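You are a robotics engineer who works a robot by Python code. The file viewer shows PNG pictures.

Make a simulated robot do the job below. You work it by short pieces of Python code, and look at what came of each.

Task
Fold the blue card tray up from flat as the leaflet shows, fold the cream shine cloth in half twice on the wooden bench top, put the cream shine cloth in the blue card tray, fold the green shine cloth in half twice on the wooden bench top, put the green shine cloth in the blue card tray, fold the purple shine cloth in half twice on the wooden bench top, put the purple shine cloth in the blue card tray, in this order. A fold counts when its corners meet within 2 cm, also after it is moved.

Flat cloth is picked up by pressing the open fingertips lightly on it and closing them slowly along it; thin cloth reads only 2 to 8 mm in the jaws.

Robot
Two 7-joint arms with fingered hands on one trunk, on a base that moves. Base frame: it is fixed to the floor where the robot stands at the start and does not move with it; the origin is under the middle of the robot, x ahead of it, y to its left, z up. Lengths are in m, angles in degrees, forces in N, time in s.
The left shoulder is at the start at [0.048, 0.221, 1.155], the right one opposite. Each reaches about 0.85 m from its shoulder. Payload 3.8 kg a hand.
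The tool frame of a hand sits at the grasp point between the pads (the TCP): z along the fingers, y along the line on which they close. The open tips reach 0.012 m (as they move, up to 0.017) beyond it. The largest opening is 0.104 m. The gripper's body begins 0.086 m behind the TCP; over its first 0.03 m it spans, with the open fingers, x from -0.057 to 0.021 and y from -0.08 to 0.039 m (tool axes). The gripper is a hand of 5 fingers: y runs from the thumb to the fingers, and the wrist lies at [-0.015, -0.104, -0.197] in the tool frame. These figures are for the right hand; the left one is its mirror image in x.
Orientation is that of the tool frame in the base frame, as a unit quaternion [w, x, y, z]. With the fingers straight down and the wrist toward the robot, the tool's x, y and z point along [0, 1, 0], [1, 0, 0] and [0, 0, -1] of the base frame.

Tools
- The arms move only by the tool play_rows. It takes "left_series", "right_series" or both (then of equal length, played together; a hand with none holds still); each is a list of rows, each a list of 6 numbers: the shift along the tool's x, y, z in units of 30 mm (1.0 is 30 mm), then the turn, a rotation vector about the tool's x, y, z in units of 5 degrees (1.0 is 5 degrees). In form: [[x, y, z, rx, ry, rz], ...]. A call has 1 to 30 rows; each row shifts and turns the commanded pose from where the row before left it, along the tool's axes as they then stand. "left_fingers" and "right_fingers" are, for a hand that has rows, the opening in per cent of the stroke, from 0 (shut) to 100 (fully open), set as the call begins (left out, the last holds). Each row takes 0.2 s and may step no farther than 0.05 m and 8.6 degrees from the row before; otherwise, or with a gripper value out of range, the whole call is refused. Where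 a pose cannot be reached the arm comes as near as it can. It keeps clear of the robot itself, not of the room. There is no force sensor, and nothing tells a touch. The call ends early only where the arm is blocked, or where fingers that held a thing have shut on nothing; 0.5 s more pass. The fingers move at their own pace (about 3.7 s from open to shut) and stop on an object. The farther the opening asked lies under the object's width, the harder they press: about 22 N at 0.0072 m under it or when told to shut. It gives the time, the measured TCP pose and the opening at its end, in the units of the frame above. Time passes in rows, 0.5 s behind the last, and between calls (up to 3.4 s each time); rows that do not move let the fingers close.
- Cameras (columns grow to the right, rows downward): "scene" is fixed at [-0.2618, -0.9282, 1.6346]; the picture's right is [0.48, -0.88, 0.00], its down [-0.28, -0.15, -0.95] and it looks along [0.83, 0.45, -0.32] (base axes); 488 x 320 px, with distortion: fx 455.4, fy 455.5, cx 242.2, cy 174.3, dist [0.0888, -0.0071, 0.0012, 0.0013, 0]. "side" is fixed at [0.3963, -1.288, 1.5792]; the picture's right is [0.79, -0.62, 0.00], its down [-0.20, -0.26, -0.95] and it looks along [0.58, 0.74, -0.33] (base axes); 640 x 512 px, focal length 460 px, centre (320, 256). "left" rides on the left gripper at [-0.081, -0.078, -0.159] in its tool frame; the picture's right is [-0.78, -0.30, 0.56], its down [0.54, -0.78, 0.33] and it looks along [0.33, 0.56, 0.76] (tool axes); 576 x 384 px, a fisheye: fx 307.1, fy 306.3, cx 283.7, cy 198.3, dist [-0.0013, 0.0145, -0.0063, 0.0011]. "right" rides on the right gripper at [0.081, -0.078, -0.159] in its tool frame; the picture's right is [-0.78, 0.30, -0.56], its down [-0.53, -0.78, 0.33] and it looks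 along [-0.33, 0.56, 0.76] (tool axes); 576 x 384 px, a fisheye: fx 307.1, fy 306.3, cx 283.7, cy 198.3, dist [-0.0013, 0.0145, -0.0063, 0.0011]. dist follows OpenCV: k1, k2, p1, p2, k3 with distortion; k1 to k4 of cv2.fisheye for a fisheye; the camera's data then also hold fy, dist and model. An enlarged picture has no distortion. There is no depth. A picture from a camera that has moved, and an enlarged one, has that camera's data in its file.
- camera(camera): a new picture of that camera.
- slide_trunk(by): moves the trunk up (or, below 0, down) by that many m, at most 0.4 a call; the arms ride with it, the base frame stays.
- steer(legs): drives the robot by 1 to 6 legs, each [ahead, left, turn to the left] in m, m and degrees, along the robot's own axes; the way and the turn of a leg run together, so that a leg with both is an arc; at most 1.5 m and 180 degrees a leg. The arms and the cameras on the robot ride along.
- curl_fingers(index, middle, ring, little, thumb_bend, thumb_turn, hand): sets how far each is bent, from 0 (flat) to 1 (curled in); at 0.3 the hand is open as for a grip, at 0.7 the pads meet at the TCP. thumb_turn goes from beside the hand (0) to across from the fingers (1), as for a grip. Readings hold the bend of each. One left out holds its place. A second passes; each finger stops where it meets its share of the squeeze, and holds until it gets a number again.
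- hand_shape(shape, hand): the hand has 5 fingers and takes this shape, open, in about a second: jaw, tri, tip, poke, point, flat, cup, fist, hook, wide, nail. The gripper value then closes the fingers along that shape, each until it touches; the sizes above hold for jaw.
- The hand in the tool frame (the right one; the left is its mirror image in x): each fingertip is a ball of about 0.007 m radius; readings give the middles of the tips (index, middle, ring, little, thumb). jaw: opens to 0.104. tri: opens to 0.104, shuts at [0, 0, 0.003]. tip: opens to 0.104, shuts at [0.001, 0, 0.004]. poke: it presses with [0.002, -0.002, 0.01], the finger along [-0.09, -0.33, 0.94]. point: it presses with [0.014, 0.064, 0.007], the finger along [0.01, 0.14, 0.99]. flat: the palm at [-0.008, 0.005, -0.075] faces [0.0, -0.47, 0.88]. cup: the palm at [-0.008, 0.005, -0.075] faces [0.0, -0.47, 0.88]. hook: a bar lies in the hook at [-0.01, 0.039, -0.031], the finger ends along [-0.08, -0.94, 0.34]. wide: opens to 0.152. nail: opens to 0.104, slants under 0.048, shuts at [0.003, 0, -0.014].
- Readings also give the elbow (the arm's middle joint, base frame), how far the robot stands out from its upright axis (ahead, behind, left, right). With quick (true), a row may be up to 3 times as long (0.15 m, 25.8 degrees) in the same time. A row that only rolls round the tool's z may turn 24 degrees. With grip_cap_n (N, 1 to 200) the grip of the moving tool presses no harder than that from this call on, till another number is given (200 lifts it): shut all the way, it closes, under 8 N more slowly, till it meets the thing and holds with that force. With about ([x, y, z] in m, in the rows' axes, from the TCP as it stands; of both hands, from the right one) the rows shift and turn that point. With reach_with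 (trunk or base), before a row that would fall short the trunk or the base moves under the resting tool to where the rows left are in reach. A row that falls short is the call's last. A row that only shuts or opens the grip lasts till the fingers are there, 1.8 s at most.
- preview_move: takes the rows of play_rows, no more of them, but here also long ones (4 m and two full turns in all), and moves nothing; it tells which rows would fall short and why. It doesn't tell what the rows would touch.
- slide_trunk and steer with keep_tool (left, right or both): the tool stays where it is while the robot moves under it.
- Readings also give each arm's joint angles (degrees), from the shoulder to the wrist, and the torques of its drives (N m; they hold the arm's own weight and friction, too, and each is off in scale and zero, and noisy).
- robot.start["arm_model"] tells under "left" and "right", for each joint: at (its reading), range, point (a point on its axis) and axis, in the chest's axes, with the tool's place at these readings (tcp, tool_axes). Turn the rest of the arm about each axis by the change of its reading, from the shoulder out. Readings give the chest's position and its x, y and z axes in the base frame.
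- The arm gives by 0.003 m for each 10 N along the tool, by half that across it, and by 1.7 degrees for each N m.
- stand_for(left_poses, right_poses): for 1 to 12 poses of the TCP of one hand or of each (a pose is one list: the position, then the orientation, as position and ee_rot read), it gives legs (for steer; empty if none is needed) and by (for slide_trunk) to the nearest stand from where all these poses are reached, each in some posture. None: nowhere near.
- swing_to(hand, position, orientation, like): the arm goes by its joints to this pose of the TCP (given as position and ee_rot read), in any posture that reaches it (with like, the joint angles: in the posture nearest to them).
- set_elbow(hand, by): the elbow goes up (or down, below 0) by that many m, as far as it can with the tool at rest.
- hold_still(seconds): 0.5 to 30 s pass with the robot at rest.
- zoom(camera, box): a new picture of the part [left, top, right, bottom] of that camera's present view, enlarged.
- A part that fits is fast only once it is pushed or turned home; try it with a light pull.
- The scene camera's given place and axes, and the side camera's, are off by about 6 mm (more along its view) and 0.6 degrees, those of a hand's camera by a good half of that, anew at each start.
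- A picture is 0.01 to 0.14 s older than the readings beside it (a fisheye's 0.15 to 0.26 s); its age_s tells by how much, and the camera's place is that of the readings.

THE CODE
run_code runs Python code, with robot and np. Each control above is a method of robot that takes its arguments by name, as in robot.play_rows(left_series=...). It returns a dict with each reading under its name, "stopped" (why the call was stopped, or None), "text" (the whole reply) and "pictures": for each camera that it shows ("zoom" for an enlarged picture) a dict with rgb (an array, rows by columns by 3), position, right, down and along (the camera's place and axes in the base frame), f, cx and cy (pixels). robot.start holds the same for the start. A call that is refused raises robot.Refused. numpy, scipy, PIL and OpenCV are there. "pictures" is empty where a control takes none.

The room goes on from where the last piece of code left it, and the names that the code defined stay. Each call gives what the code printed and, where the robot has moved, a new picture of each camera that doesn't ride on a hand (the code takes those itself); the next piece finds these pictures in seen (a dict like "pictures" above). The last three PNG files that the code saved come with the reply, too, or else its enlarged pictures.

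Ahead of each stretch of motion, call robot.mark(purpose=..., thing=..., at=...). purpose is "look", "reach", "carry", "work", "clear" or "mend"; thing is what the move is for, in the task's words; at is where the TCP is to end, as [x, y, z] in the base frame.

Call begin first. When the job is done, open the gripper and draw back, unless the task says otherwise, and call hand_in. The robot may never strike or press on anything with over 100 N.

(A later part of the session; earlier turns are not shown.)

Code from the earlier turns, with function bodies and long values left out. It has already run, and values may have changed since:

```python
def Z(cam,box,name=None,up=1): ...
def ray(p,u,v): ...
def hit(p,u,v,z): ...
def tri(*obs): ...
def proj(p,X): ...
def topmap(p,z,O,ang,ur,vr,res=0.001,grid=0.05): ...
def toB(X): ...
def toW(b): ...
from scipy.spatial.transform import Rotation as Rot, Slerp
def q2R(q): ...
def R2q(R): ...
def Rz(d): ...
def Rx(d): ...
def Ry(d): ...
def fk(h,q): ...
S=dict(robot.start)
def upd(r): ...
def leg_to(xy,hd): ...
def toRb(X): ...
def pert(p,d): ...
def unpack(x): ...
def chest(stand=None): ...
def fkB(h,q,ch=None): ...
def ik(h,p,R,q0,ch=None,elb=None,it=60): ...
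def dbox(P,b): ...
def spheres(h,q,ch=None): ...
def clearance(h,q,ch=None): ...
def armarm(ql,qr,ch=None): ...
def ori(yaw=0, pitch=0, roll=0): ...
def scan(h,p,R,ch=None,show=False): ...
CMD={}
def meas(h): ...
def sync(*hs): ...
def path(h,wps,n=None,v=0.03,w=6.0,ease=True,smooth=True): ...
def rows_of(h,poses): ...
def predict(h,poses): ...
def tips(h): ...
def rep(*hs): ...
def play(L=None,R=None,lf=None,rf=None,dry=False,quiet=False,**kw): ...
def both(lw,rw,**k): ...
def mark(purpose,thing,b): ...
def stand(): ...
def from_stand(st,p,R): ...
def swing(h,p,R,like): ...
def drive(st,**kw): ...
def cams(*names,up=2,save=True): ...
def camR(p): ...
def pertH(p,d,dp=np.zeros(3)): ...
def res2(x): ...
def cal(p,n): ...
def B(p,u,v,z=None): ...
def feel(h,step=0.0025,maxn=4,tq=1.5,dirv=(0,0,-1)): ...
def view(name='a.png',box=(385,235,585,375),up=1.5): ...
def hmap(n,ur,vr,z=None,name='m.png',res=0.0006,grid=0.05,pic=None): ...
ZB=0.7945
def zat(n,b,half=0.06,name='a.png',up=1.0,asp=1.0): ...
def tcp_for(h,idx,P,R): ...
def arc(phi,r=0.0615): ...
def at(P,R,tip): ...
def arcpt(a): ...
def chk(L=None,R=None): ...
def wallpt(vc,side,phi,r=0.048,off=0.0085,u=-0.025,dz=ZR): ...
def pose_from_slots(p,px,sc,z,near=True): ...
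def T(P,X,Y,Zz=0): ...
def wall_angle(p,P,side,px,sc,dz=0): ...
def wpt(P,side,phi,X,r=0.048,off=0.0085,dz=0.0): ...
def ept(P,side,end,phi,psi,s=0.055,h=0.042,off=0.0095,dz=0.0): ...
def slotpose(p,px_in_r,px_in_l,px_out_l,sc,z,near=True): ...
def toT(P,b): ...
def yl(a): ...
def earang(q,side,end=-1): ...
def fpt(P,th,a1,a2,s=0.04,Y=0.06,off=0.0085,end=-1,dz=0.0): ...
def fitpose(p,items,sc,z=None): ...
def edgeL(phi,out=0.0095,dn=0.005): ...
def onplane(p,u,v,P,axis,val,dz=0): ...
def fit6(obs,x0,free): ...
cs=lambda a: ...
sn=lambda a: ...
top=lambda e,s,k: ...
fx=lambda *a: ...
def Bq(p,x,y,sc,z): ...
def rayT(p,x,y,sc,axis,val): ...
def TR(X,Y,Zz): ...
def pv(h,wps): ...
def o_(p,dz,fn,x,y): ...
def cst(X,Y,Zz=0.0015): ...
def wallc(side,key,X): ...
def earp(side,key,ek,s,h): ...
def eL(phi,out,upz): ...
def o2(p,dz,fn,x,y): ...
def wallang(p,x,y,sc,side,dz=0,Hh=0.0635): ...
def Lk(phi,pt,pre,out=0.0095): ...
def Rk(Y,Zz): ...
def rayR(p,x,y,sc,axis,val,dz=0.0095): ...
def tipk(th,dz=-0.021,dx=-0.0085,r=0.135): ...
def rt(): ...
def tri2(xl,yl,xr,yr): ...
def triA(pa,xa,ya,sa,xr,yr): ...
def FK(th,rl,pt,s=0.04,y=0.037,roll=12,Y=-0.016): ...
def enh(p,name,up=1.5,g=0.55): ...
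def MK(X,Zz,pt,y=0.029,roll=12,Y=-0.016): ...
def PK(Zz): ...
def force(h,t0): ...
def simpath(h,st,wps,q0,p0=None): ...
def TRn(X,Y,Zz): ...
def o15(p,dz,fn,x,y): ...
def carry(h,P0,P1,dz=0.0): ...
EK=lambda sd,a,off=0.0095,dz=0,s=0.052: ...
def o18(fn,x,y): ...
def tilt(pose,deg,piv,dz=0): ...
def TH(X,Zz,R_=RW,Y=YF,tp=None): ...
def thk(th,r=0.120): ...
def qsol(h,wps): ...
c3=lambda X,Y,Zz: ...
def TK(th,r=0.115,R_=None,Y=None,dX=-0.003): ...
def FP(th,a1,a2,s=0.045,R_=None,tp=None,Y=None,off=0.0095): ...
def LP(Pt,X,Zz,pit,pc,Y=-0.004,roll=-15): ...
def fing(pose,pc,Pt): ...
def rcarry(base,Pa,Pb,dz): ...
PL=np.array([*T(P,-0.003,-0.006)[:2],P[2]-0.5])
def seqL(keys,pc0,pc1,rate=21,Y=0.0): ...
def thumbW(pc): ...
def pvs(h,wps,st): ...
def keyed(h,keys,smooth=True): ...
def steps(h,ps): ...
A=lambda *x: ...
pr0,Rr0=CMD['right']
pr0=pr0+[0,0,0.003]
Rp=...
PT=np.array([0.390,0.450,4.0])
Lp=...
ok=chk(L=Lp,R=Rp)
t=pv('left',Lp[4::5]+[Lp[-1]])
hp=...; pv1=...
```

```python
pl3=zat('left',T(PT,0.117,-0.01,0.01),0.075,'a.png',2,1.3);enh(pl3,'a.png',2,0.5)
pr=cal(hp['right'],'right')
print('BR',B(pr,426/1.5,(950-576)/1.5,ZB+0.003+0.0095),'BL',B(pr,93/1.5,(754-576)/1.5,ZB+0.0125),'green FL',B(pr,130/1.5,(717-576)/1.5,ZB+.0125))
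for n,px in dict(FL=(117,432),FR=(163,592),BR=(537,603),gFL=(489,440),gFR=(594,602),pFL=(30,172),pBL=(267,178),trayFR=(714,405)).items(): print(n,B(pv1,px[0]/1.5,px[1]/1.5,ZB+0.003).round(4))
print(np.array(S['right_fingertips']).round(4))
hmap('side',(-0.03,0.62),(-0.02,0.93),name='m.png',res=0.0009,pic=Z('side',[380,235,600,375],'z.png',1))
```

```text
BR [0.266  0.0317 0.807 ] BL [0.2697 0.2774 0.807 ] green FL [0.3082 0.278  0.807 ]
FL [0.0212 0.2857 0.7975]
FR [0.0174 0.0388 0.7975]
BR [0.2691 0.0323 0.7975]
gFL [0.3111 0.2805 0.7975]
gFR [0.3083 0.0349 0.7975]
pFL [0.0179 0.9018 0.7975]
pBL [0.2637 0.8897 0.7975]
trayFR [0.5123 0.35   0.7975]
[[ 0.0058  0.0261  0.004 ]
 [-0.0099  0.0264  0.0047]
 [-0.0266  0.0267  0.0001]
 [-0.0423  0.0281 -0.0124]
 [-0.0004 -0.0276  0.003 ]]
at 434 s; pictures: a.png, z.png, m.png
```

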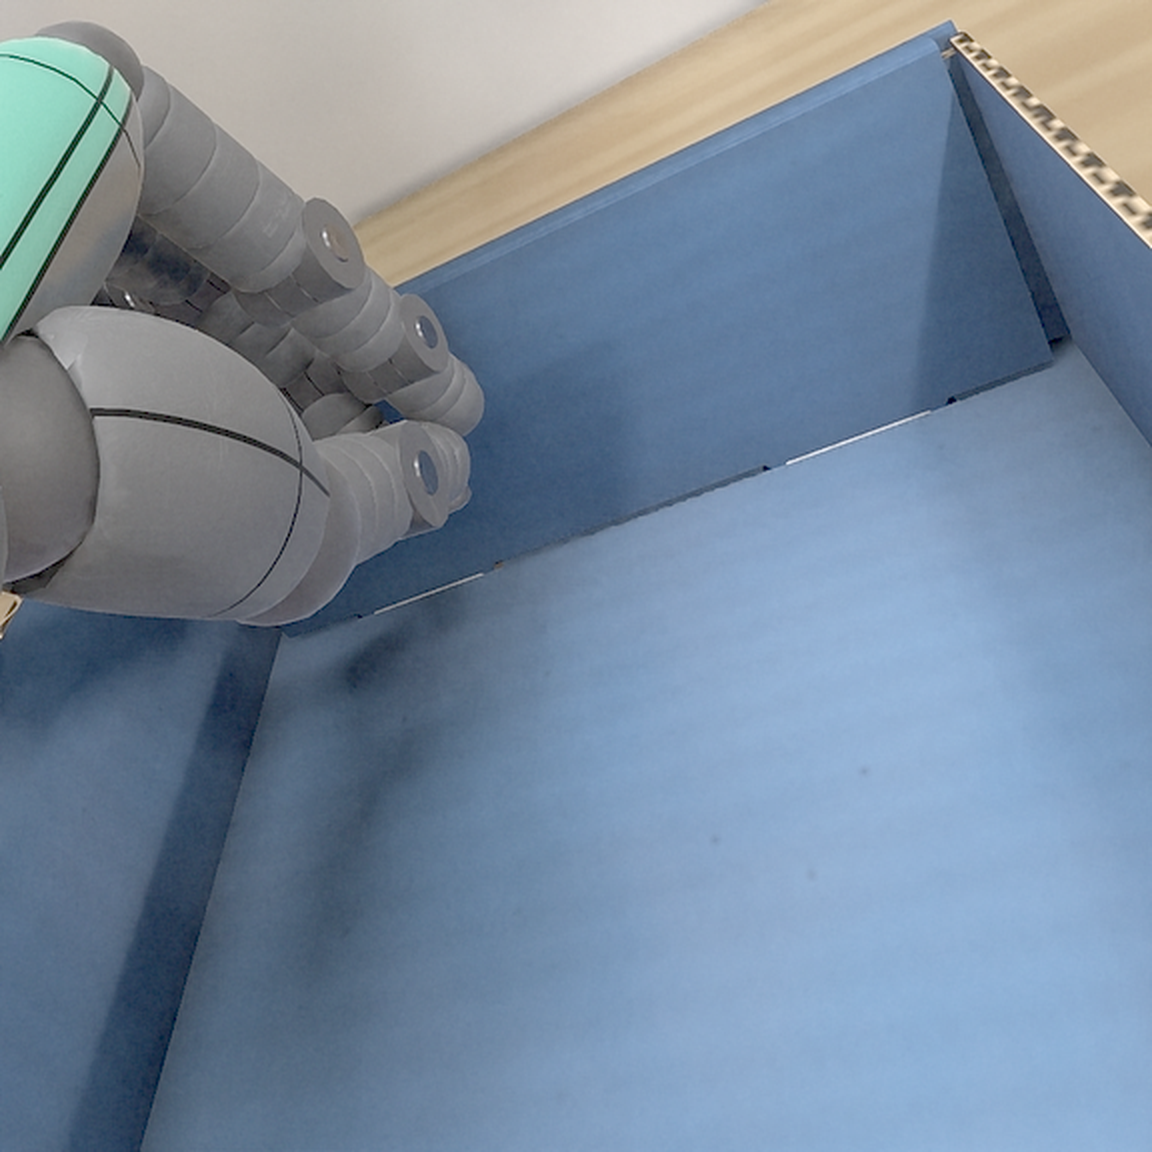

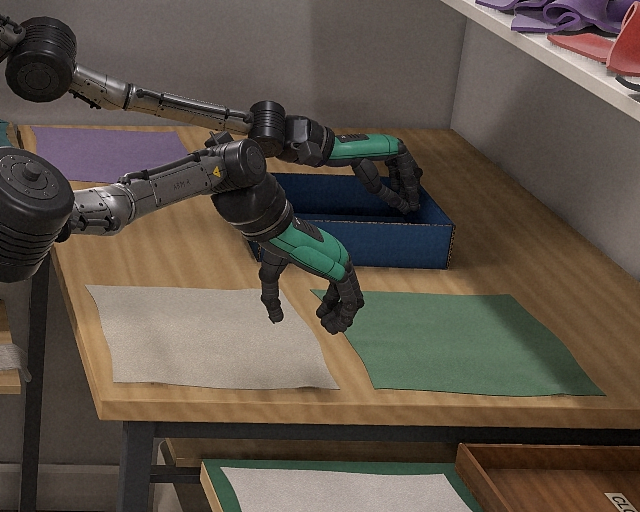

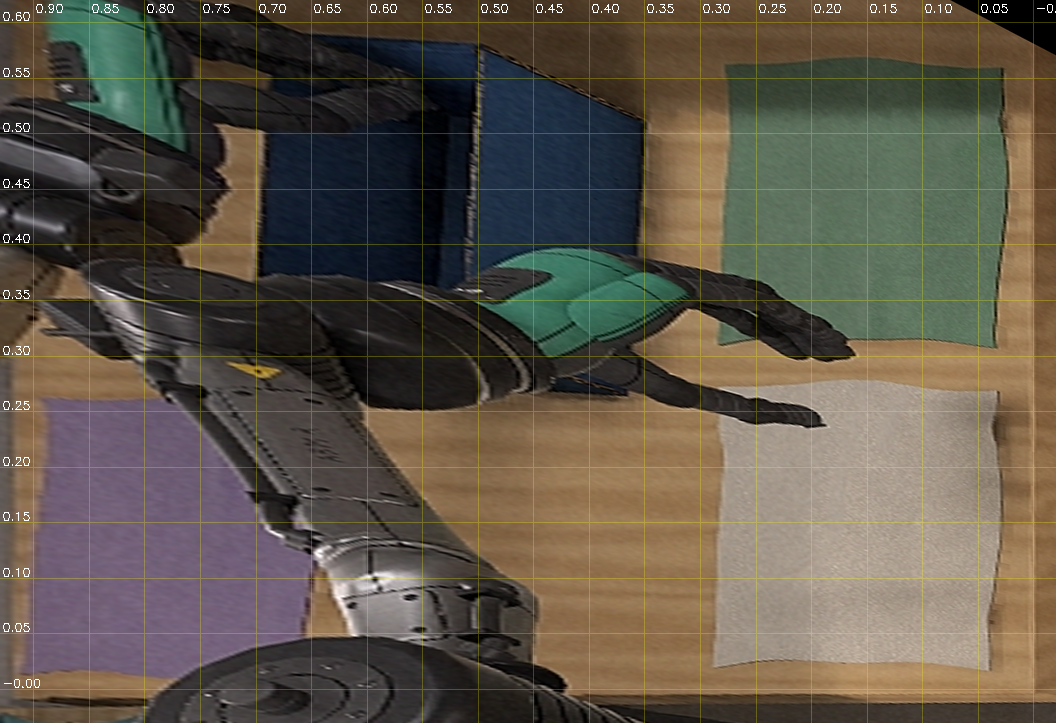

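```python
pl=cal(robot.camera(camera='left')['pictures']['left'],'left')
X=toW(T(PT,0.115,-0.055,0.002));c=proj(pl,X)[0];print(c,np.linalg.norm(X-pl['position']))
pa=cal(Z('left',[int(c[0]-42),int(c[1]-42),int(c[0]+42),int(c[1]+42)],'a.png',2),'left');enh(pa,'a.png',2,0.55);print(pa['f'],pa['rgb'].shape,toB(pa['position']))
pb=view('b.png',(470,272,540,312),2);enh(pb,'b.png',2,0.55)
```

```text
[377.2235 254.7427] 0.22847289921674818
1798.1 (576, 576, 3) [0.3312 0.3825 0.9405]
at 437 s; pictures: a.png, b.png
```

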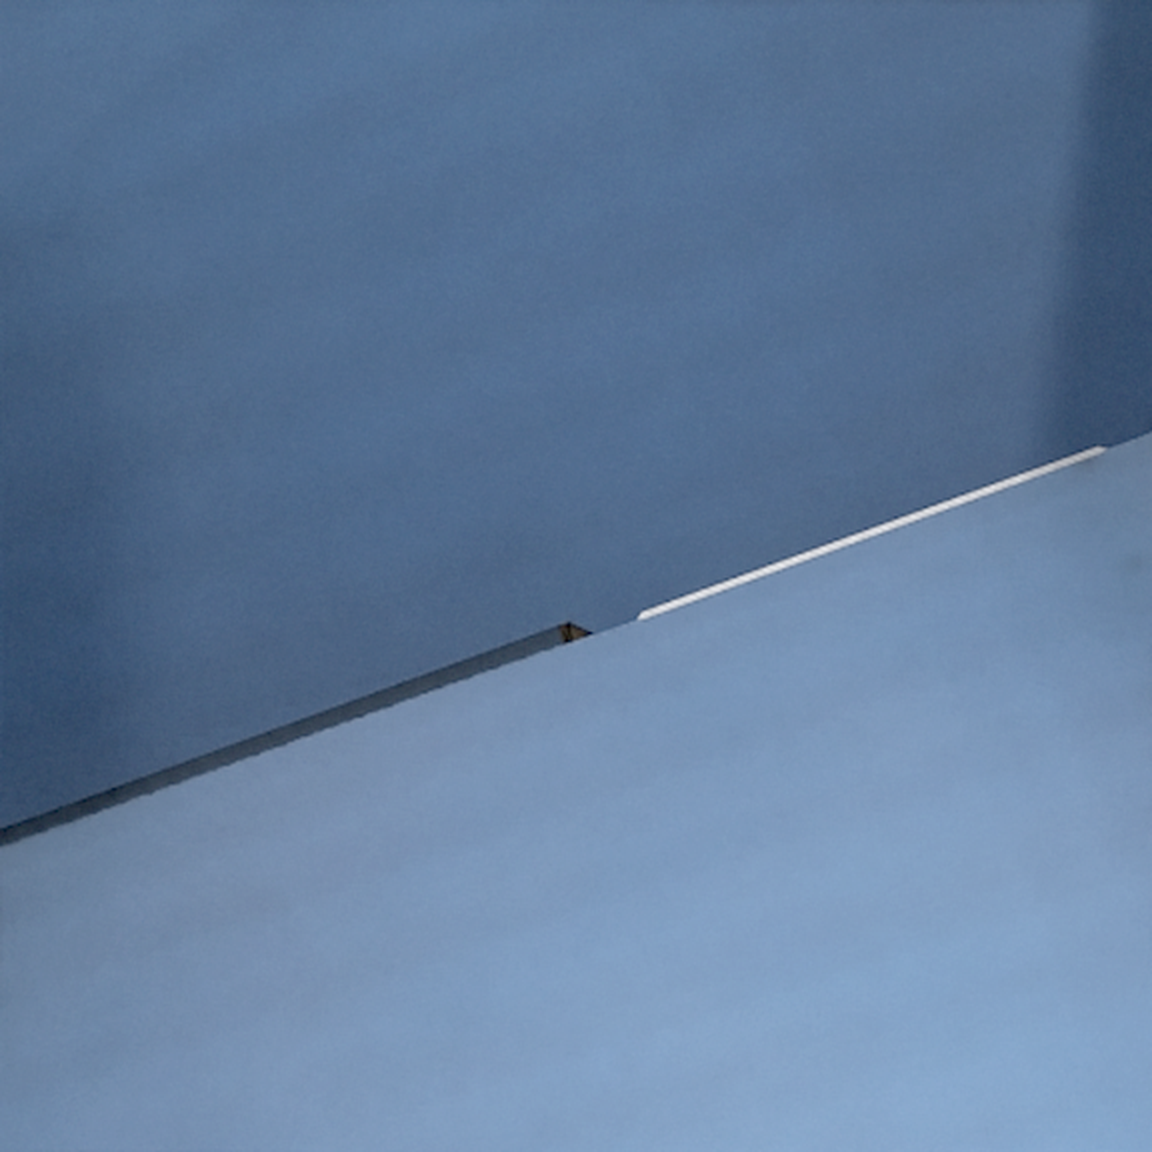

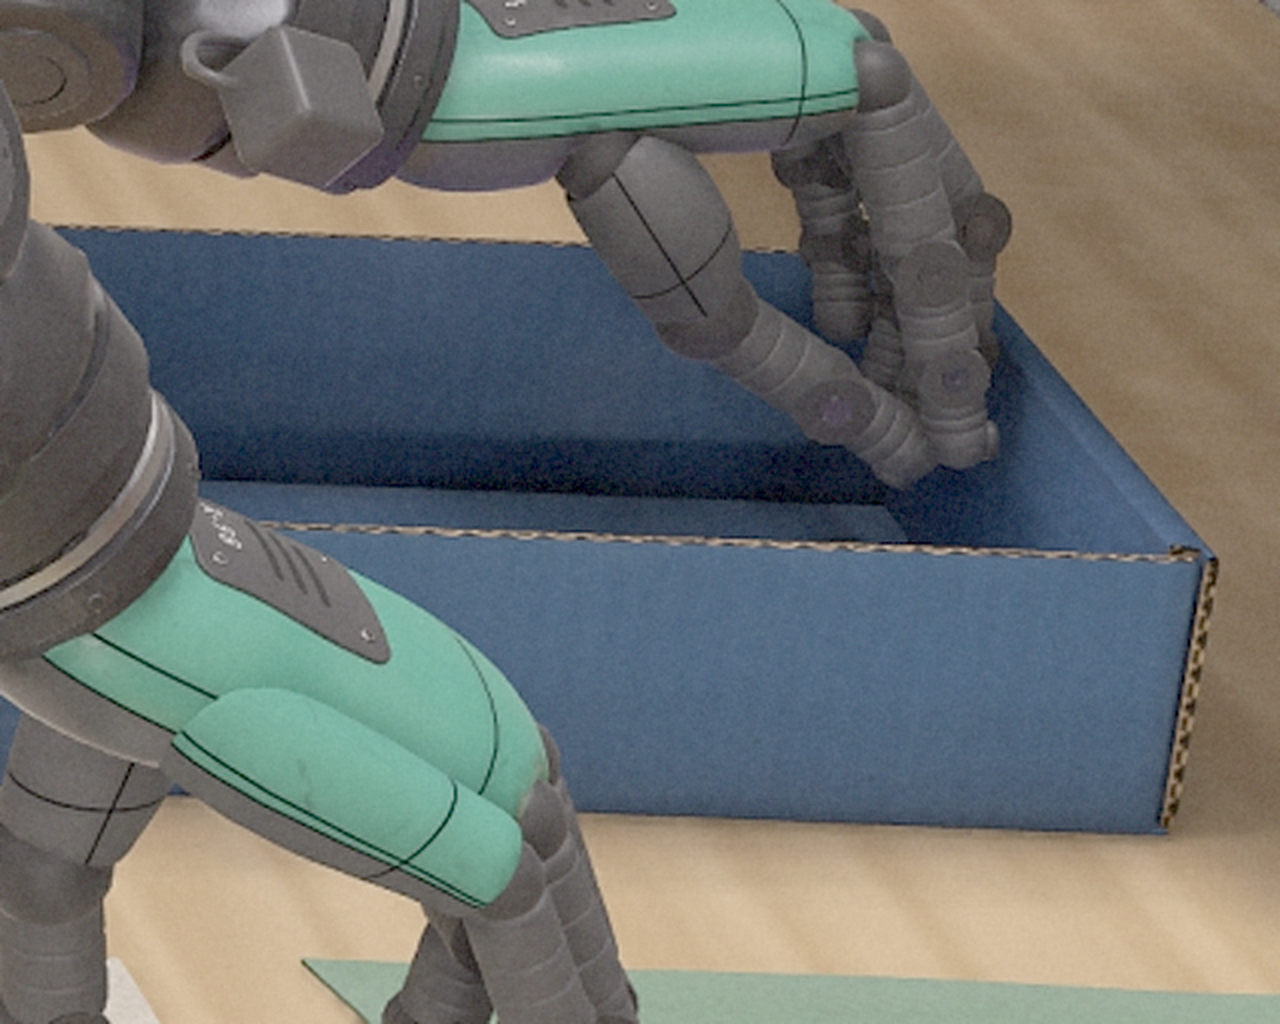

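```python
OL=ori(0,2,-8);OR=ori(0,2,8)
pl0,Rl0=CMD['left']
Lp=keyed('left',[(2,(pl0+[-0.015,0,0.012],ori(3,32,-8))),(5,(pl0+[-0.06,-0.01,0.05],ori(3,25,-8))),(10,(A(0.31,0.33,0.905),ori(1,10,-8))),(16,(A(0.2425,0.257,0.845),OL))])
Rp=keyed('right',[(10,(A(0.233,0.054,0.865),OR)),(16,(A(0.2385,0.052,0.8545),OR))])
print(steps('left',Lp))
if chk(L=Lp,R=Rp):
    mark('reach','cream shine cloth',Lp[-1][0]);play(L=Lp,R=Rp,lf=22,rf=32)
print(np.array(S['left_fingertips']).round(4),np.array(S['right_fingertips']).round(4))
hp=cams('left','right',up=2)
```

```text
(np.float64(0.0393), np.float64(3.4))
 chk left err 0.0001 (0.069, 'elb', 'upper') [ 33.  11. -46.  93.   5. -73.  50.] [-0.099  0.527  0.973]
 chk right err 0.0 (0.107, 'palm2', 'bench') [ 42.  59. -57. 107.  37. -51.  55.] [-0.13  -0.189  1.094]
 armarm (0.036, 'cam', 'cam')
left p [0.2416 0.2569 0.8457] err mm [-0.9 -0.1  0.7] rot [-0.4 -0.2  0.2] gap 0.0333 q [33.0, 11.7, -46.6, 94.0, 5.1, -73.1, 51.1] elb [-0.098  0.53   0.974] (0.098, 'palm2', 'bench')
right p [0.2374 0.0519 0.8551] err mm [-1.1 -0.1  0.6] rot [ 0.2 -0.2  0. ] gap 0.0337 q [41.4, 59.8, -56.7, 107.5, 36.7, -51.2, 55.5] elb [-0.132 -0.19   1.094] (0.108, 'palm2', 'bench')
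[[-0.0069  0.0237  0.0043]
 [ 0.0114  0.0242  0.0037]
 [ 0.0269  0.0239  0.0006]
 [ 0.0424  0.0272 -0.0115]
 [ 0.0001 -0.0245  0.0026]] [[ 0.0063  0.0243  0.0036]
 [-0.0113  0.0231  0.0041]
 [-0.0265  0.0237  0.0002]
 [-0.042   0.0273 -0.0122]
 [ 0.0003 -0.0255  0.0015]]
at 441 s; pictures: scene, side, h.png
```

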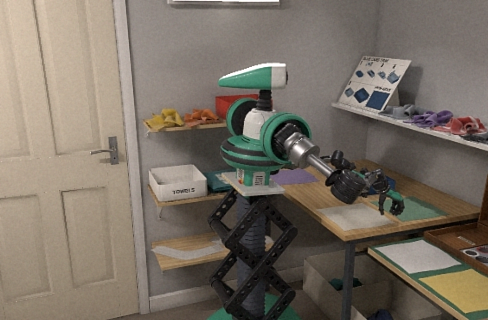

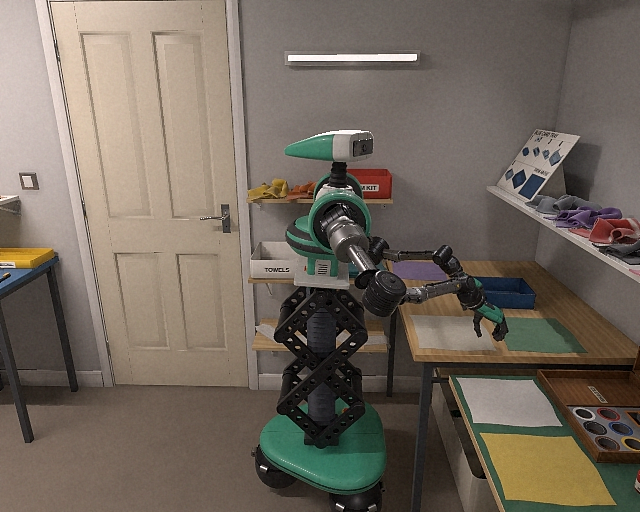

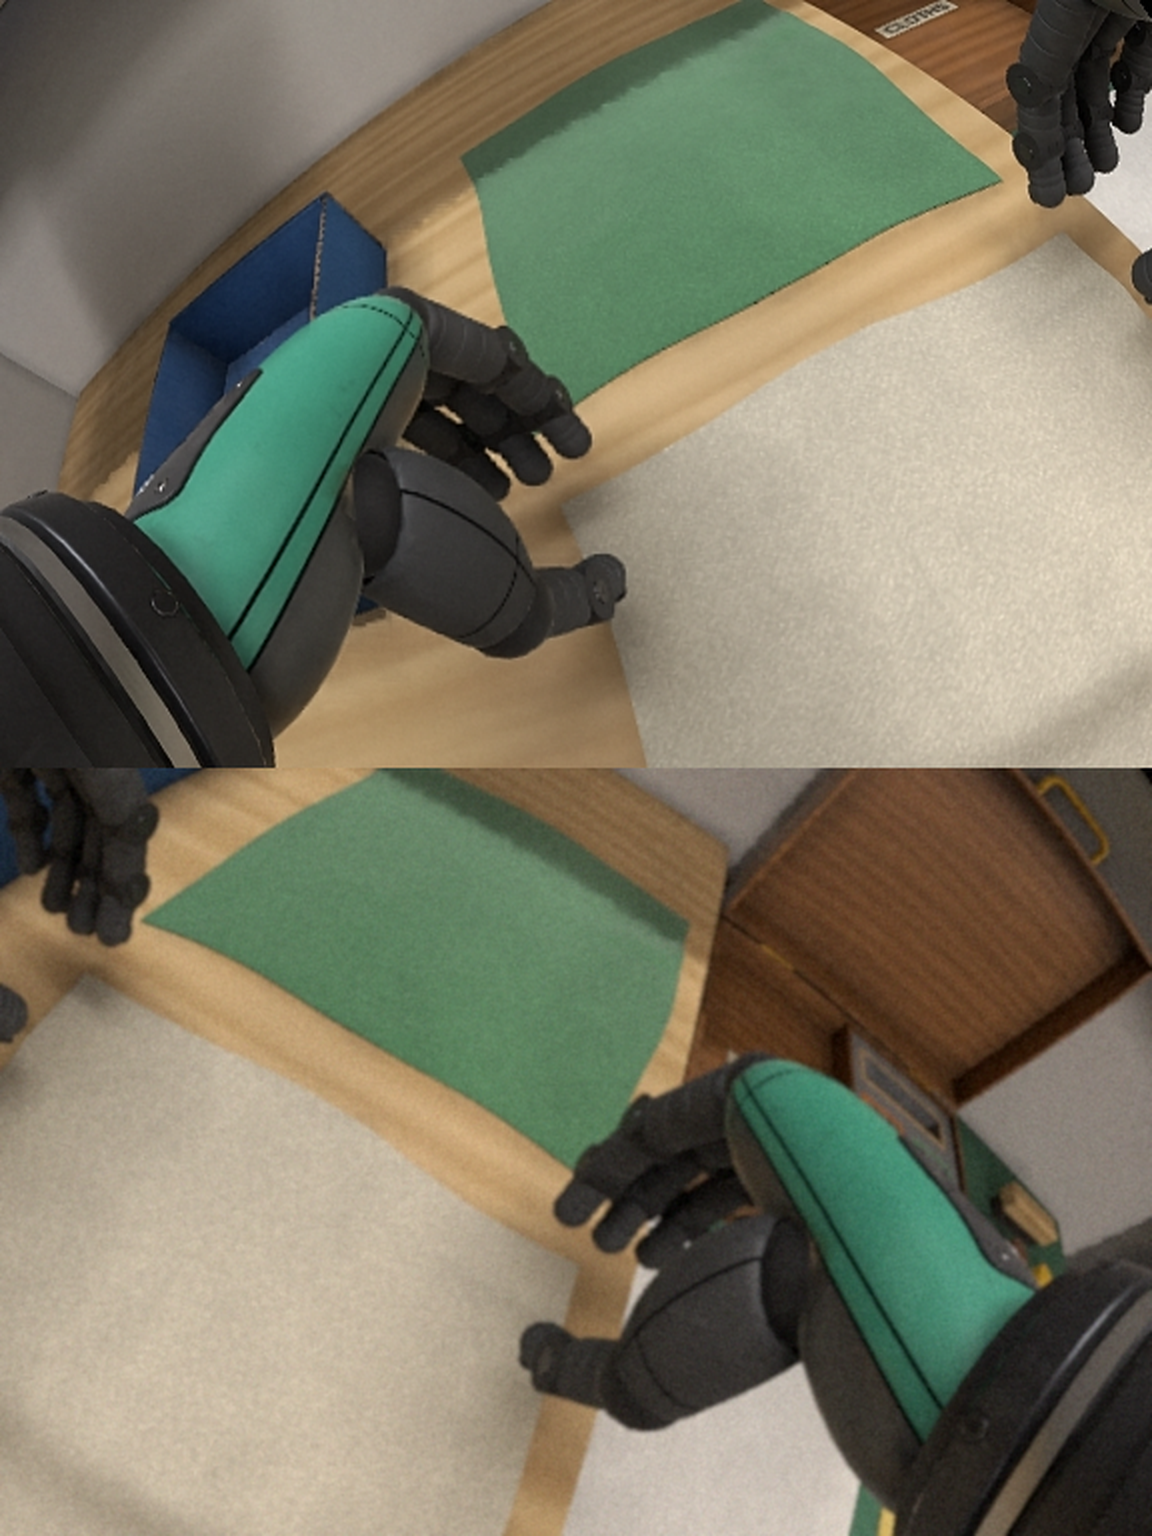

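```python
ZC={'left':ZB+0.003,'right':ZB+0.0125}
def hb(h,x,y,sc=2,dz=0):
    return B(cal(hp[h],h),x/sc,(y-(384*sc if (h=='right' and 'left' in hp) else 0))/sc,ZC[h]+dz).round(4)
cBL=hb('left',562,503);cBR=hb('right',579,1266);print(cBL,cBR,hb('left',1068,233),hb('right',88,975))
print(tips('left').round(4),tips('right').round(4))
OL=ori(0,1.0,-7);OR=ori(0,0,7)
for h,R_ in(('left',OL),('right',OR)): print((np.array(S[h+'_fingertips'])@R_.T).round(4))
```

```text
[0.2712 0.2762 0.7975] [0.2661 0.0303 0.807 ] [0.2653 0.0266 0.7975] [0.2702 0.2753 0.807 ]
[[0.2654 0.2495 0.8434]
 [0.2659 0.2677 0.8413]
 [0.2655 0.2835 0.8421]
 [0.2684 0.3006 0.8519]
 [0.2172 0.2565 0.8422]] [[0.2618 0.0587 0.8534]
 [0.2607 0.0413 0.8503]
 [0.2612 0.0257 0.8521]
 [0.2644 0.0086 0.8623]
 [0.2119 0.0524 0.8527]]
[[ 0.0238 -0.0074 -0.003 ]
 [ 0.0243  0.0109 -0.0046]
 [ 0.024   0.0266 -0.0035]
 [ 0.0271  0.0435  0.0067]
 [-0.0245 -0.0002 -0.003 ]]
[[ 0.0243  0.0067 -0.0028]
 [ 0.0231 -0.0107 -0.0054]
 [ 0.0237 -0.0263 -0.0034]
 [ 0.0273 -0.0432  0.007 ]
 [-0.0255  0.0005 -0.0015]]
at 441 s; pictures: none, as the robot has not moved
```

```python
OL=ori(0,2,-6);OR=ori(0,3,6)
gL=(A(0.2425,0.256,0.8055),OL);gR=(A(0.2380,0.051,0.815),OR)
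Lp=keyed('left',[(3,(gL[0]+[0,0,0.012],OL)),(6,gL)]);Rp=keyed('right',[(3,(gR[0]+[0,0,0.012],OR)),(6,gR)])
if chk(L=Lp,R=Rp):
    mark('reach','cream shine cloth',gL[0]);play(L=Lp,R=Rp)
print(tips('left').round(4),tips('right').round(4))
```

```text
chk left err 0.0001 (0.059, 'palm2', 'bench') [ 32.  10. -49.  88.   2. -69.  52.] [-0.101  0.523  0.97 ]
 chk right err 0.0001 (0.068, 'palm2', 'bench') [ 39.  57. -59. 103.  30. -49.  57.] [-0.131 -0.18   1.077]
 armarm (0.024, 'cam', 'cam')
left p [0.2417 0.2558 0.8108] err mm [-0.8 -0.2  5.3] rot [-0.4 -0.2  0. ] gap 0.034 q [32.0, 10.5, -48.3, 88.6, 2.1, -69.1, 51.7] elb [-0.103  0.523  0.971] (0.064, 'palm2', 'bench')
right p [0.2364 0.0515 0.8186] err mm [-1.6  0.5  3.6] rot [0.3 0.1 0. ] gap 0.033 q [39.7, 57.1, -59.6, 103.7, 30.1, -48.7, 57.8] elb [-0.13  -0.181  1.081] (0.072, 'palm2', 'bench')
[[0.2655 0.2485 0.8082]
 [0.2661 0.2667 0.8068]
 [0.2657 0.2825 0.8081]
 [0.2686 0.2992 0.8185]
 [0.2173 0.2556 0.8073]] [[0.2608 0.0582 0.8169]
 [0.2598 0.0407 0.8145]
 [0.2602 0.0252 0.8167]
 [0.2633 0.0084 0.8275]
 [0.2118 0.0515 0.814 ]]
at 443 s; pictures: scene, side
```

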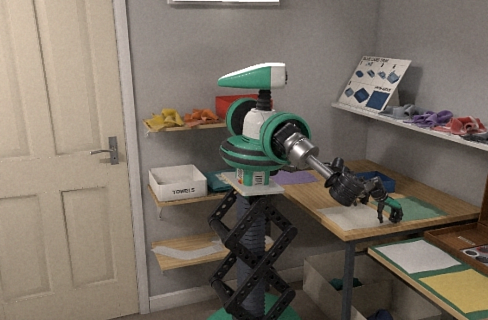

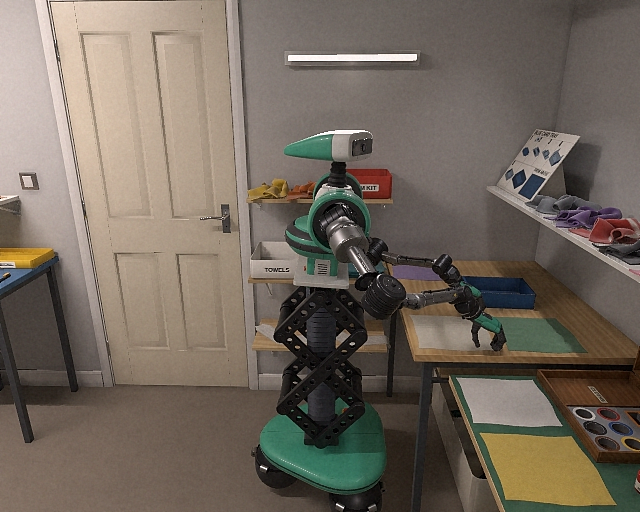

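```python
gL=(A(0.2425,0.256,0.8083),OL);gR=(A(0.2380,0.051,0.816),OR)
mark('work','cream shine cloth: pinch the far corners',gL[0])
play(L=[gL]*8,R=[gR]*8,lf=0,rf=0,grip_cap_n=22)
print(tips('left').round(4),tips('right').round(4),S['left_bend'],S['right_bend'])
pa=zat('left',A(0.243,0.245,0.81),0.06,'a.png',1.5);pb=zat('right',A(0.238,0.06,0.82),0.06,'b.png',1.5)
pv1=view('c.png',(440,310,520,365),1.5)
```

```text
left p [0.2415 0.2554 0.8112] err mm [-1.  -0.6  2.9] rot [-0.3 -0.2 -0. ] gap 0.0 q [32.0, 10.4, -48.4, 88.7, 2.0, -69.3, 51.7] elb [-0.102  0.523  0.971] (0.064, 'palm2', 'bench')
right p [0.2366 0.0517 0.8187] err mm [-1.4  0.7  2.7] rot [0.2 0.  0.1] gap 0.0 q [39.7, 57.1, -59.5, 103.8, 30.2, -48.7, 57.9] elb [-0.13  -0.181  1.081] (0.073, 'palm2', 'bench')
[[0.2437 0.2496 0.8081]
 [0.2488 0.2661 0.8059]
 [0.2427 0.2837 0.8083]
 [0.2433 0.2982 0.8191]
 [0.2289 0.2543 0.8068]] [[0.2397 0.0592 0.816 ]
 [0.2387 0.0406 0.8127]
 [0.2362 0.0251 0.8158]
 [0.2386 0.0074 0.8262]
 [0.2291 0.0521 0.8144]] [0.7, 0.7, 0.72, 0.72, 0.69, 1.0] [0.69, 0.71, 0.72, 0.72, 0.7, 1.0]
at 445 s; pictures: scene, side, a.png, b.png, c.png
```

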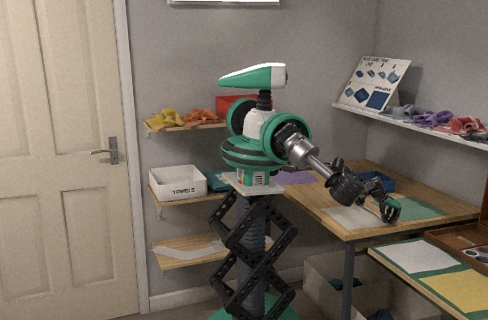

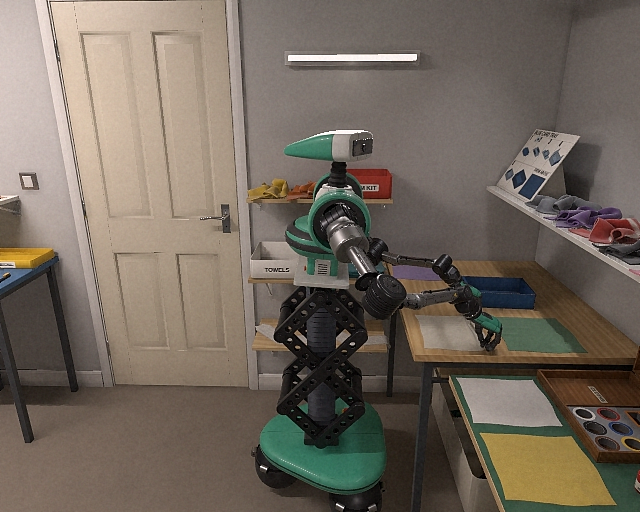

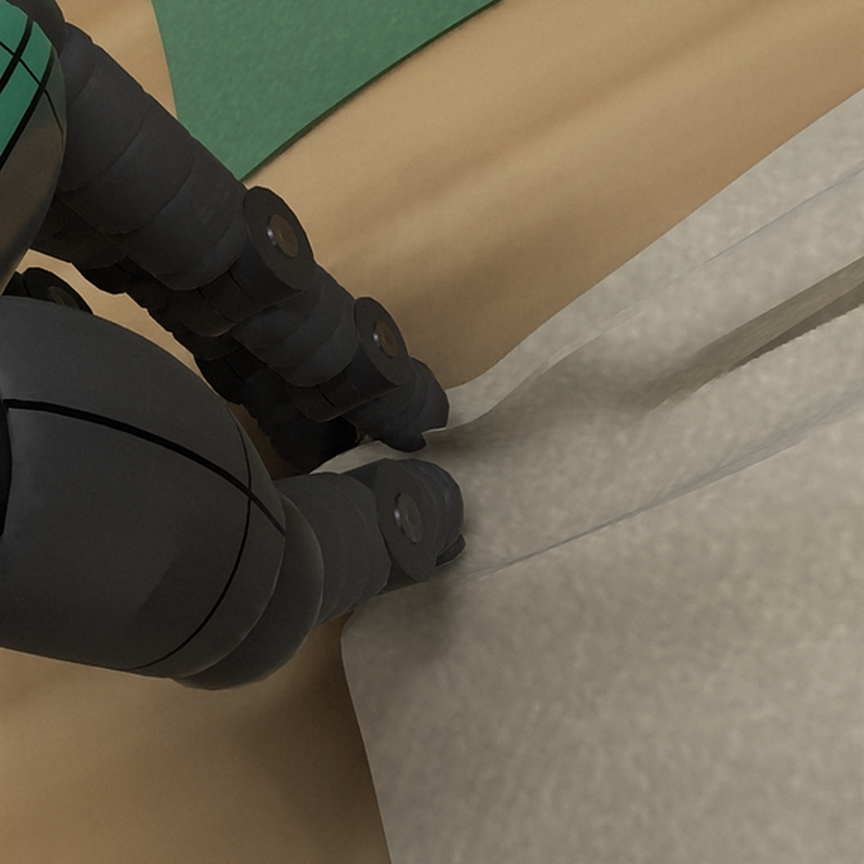

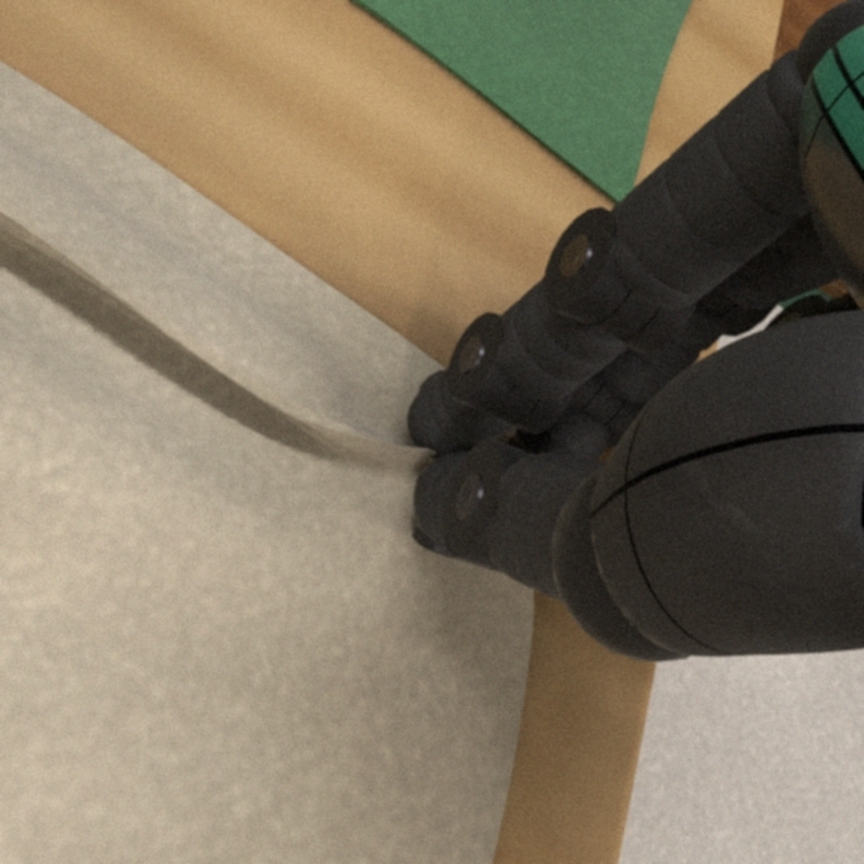

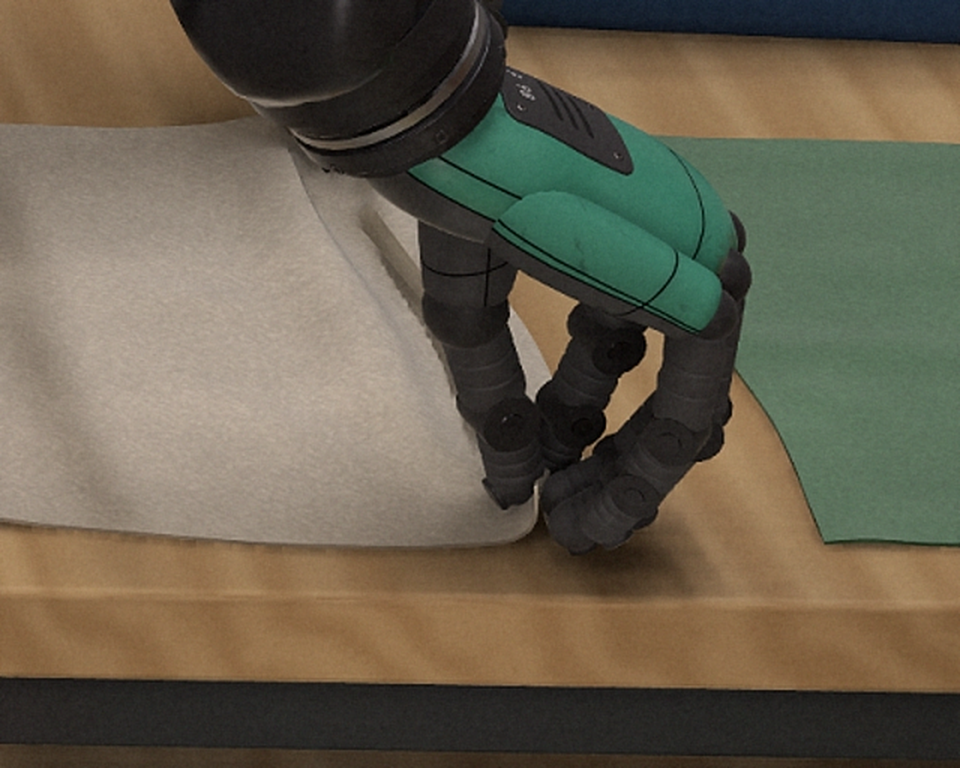

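```python
def both(keysL,keysR,**kw):
    Lp=keyed('left',keysL);Rp=keyed('right',keysR);print(steps('left',Lp),steps('right',Rp))
    if chk(L=Lp,R=Rp): return play(L=Lp,R=Rp,**kw)
    print('NOT RUN')
mark('work','cream shine cloth: first fold',A(0.07,0.256,0.82))
both([(3,(A(0.240,0.256,0.828),ori(0,3,-6))),(6,(A(0.222,0.256,0.858),ori(0,6,-6)))],[(3,(A(0.2355,0.051,0.8365),ori(0,4,6))),(6,(A(0.218,0.051,0.8675),ori(0,6,6)))])
pa=zat('left',A(0.222,0.245,0.85),0.07,'a.png',1.5);pb=zat('right',A(0.218,0.06,0.86),0.07,'b.png',1.5)
pv1=view('c.png',(400,285,520,370),1.5)
```

```text
(np.float64(0.0145), np.float64(1.3)) (np.float64(0.0147), np.float64(0.8))
 chk left err 0.0001 (0.066, 'palm2', 'bench') [ 30.  13. -49. 100.  -1. -76.  53.] [-0.111  0.536  0.968]
 chk right err 0.0001 (0.074, 'palm2', 'bench') [ 39.  64. -57. 115.  29. -52.  62.] [-0.148 -0.201  1.105]
 armarm (0.024, 'cam', 'cam')
left p [0.2209 0.256  0.8586] err mm [-1.1  0.   0.6] rot [-0.  -0.2  0. ] gap 0.0 q [30.7, 13.6, -49.4, 101.0, -0.8, -75.9, 53.9] elb [-0.109  0.539  0.969] (0.103, 'elb', 'shirts')
right p [0.216  0.0513 0.8681] err mm [-2.   0.3  0.6] rot [0.3 0.1 0. ] gap 0.0 q [38.5, 64.2, -56.3, 115.5, 29.1, -52.2, 62.1] elb [-0.149 -0.203  1.104] (0.122, 'palm2', 'bench')
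at 447 s; pictures: scene, side, a.png, b.png, c.png
```

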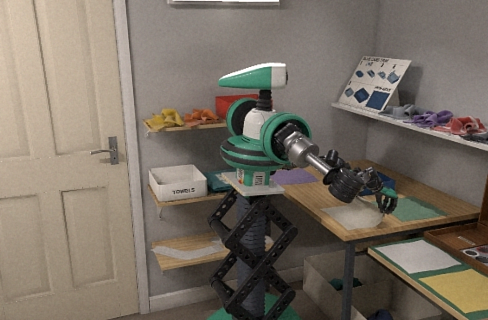

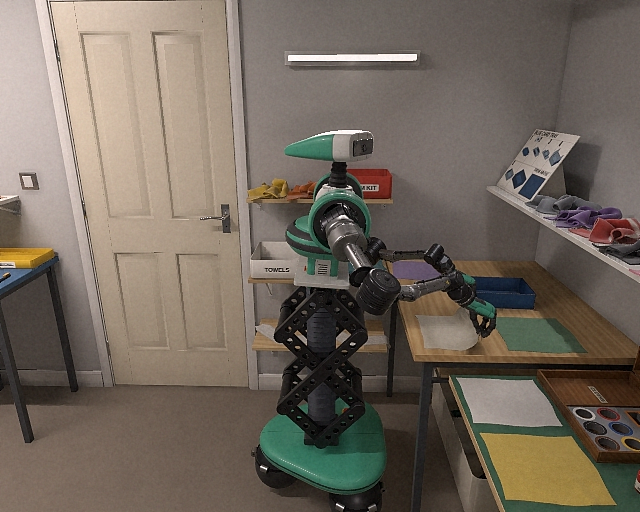

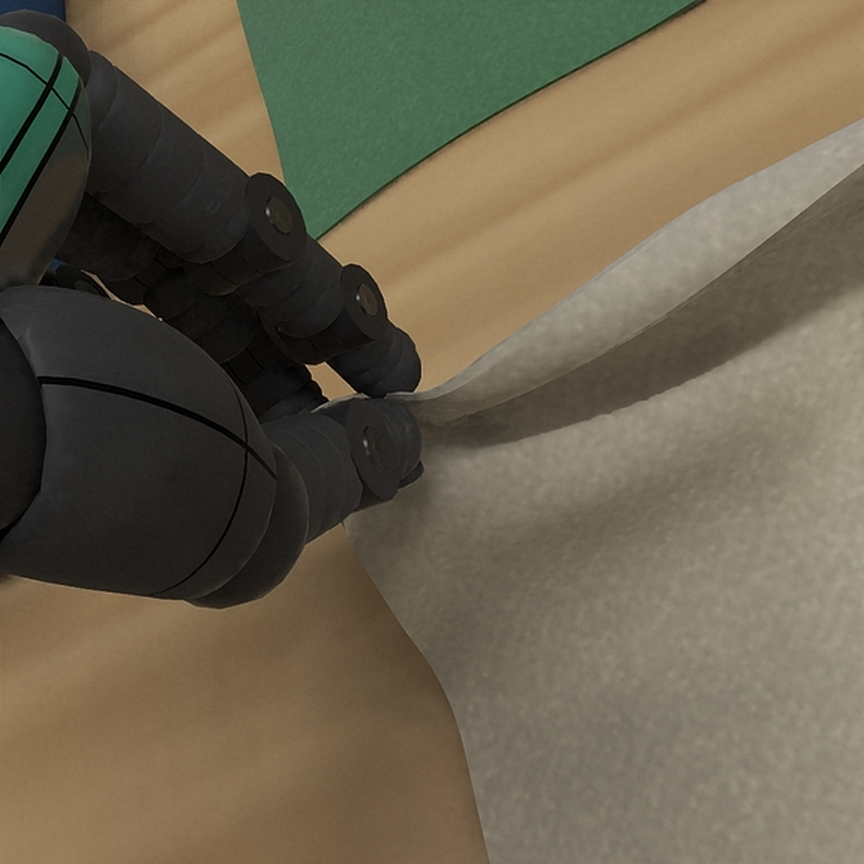

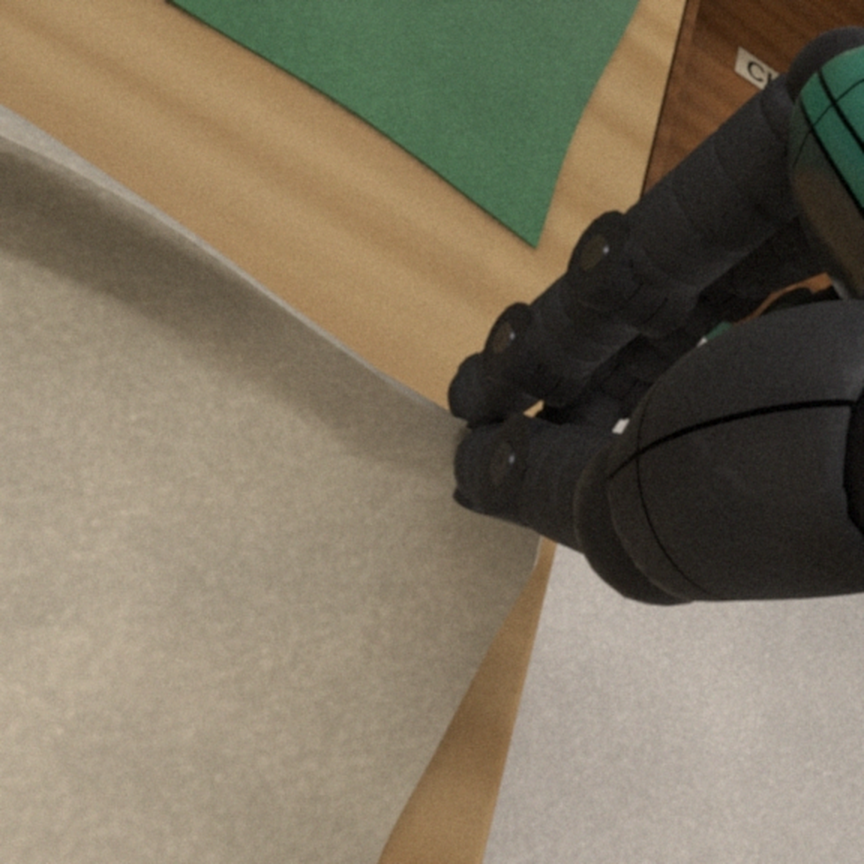

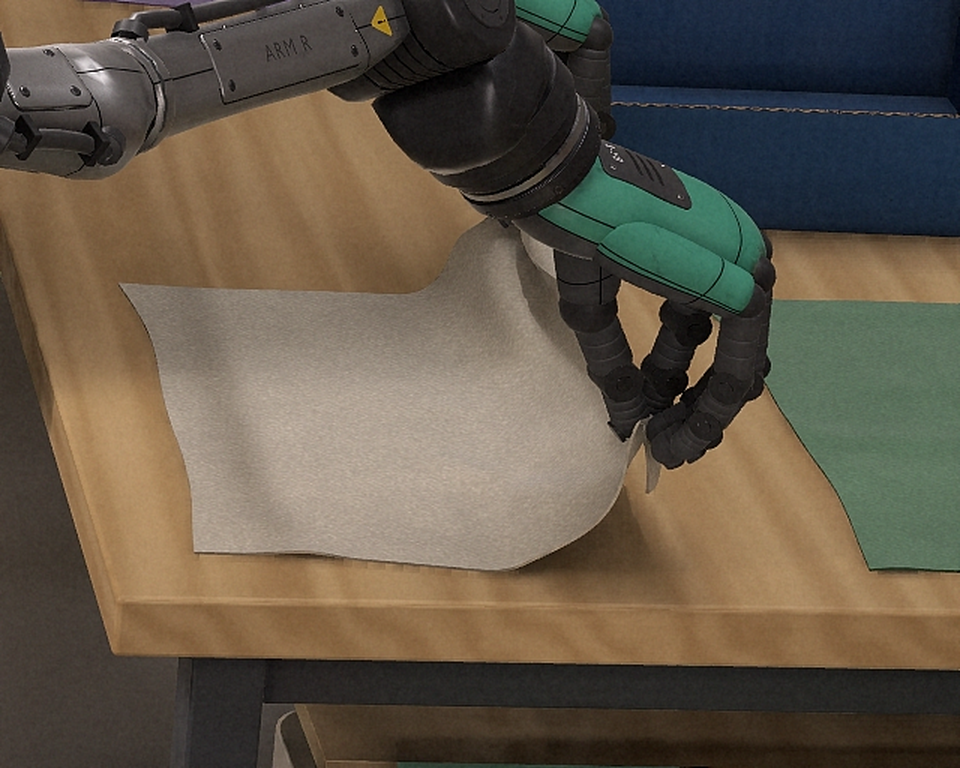

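```python
pn=pv1
print('FL',B(pn,120/1.5,283/1.5,ZB+.003).round(4),'FR',B(pn,194/1.5,551/1.5,ZB+.003).round(4))
hp=cams('left','right',up=1.5)
pb=zat('right',A(0.222,0.245,0.865),0.06,'b.png',1.5)
pa=zat('left',A(0.216,0.06,0.855),0.06,'a.png',1.5)
```

```text
FL [0.0428 0.2875 0.7975] FR [0.0348 0.0391 0.7975]
at 447 s; pictures: h.png, b.png, a.png
```

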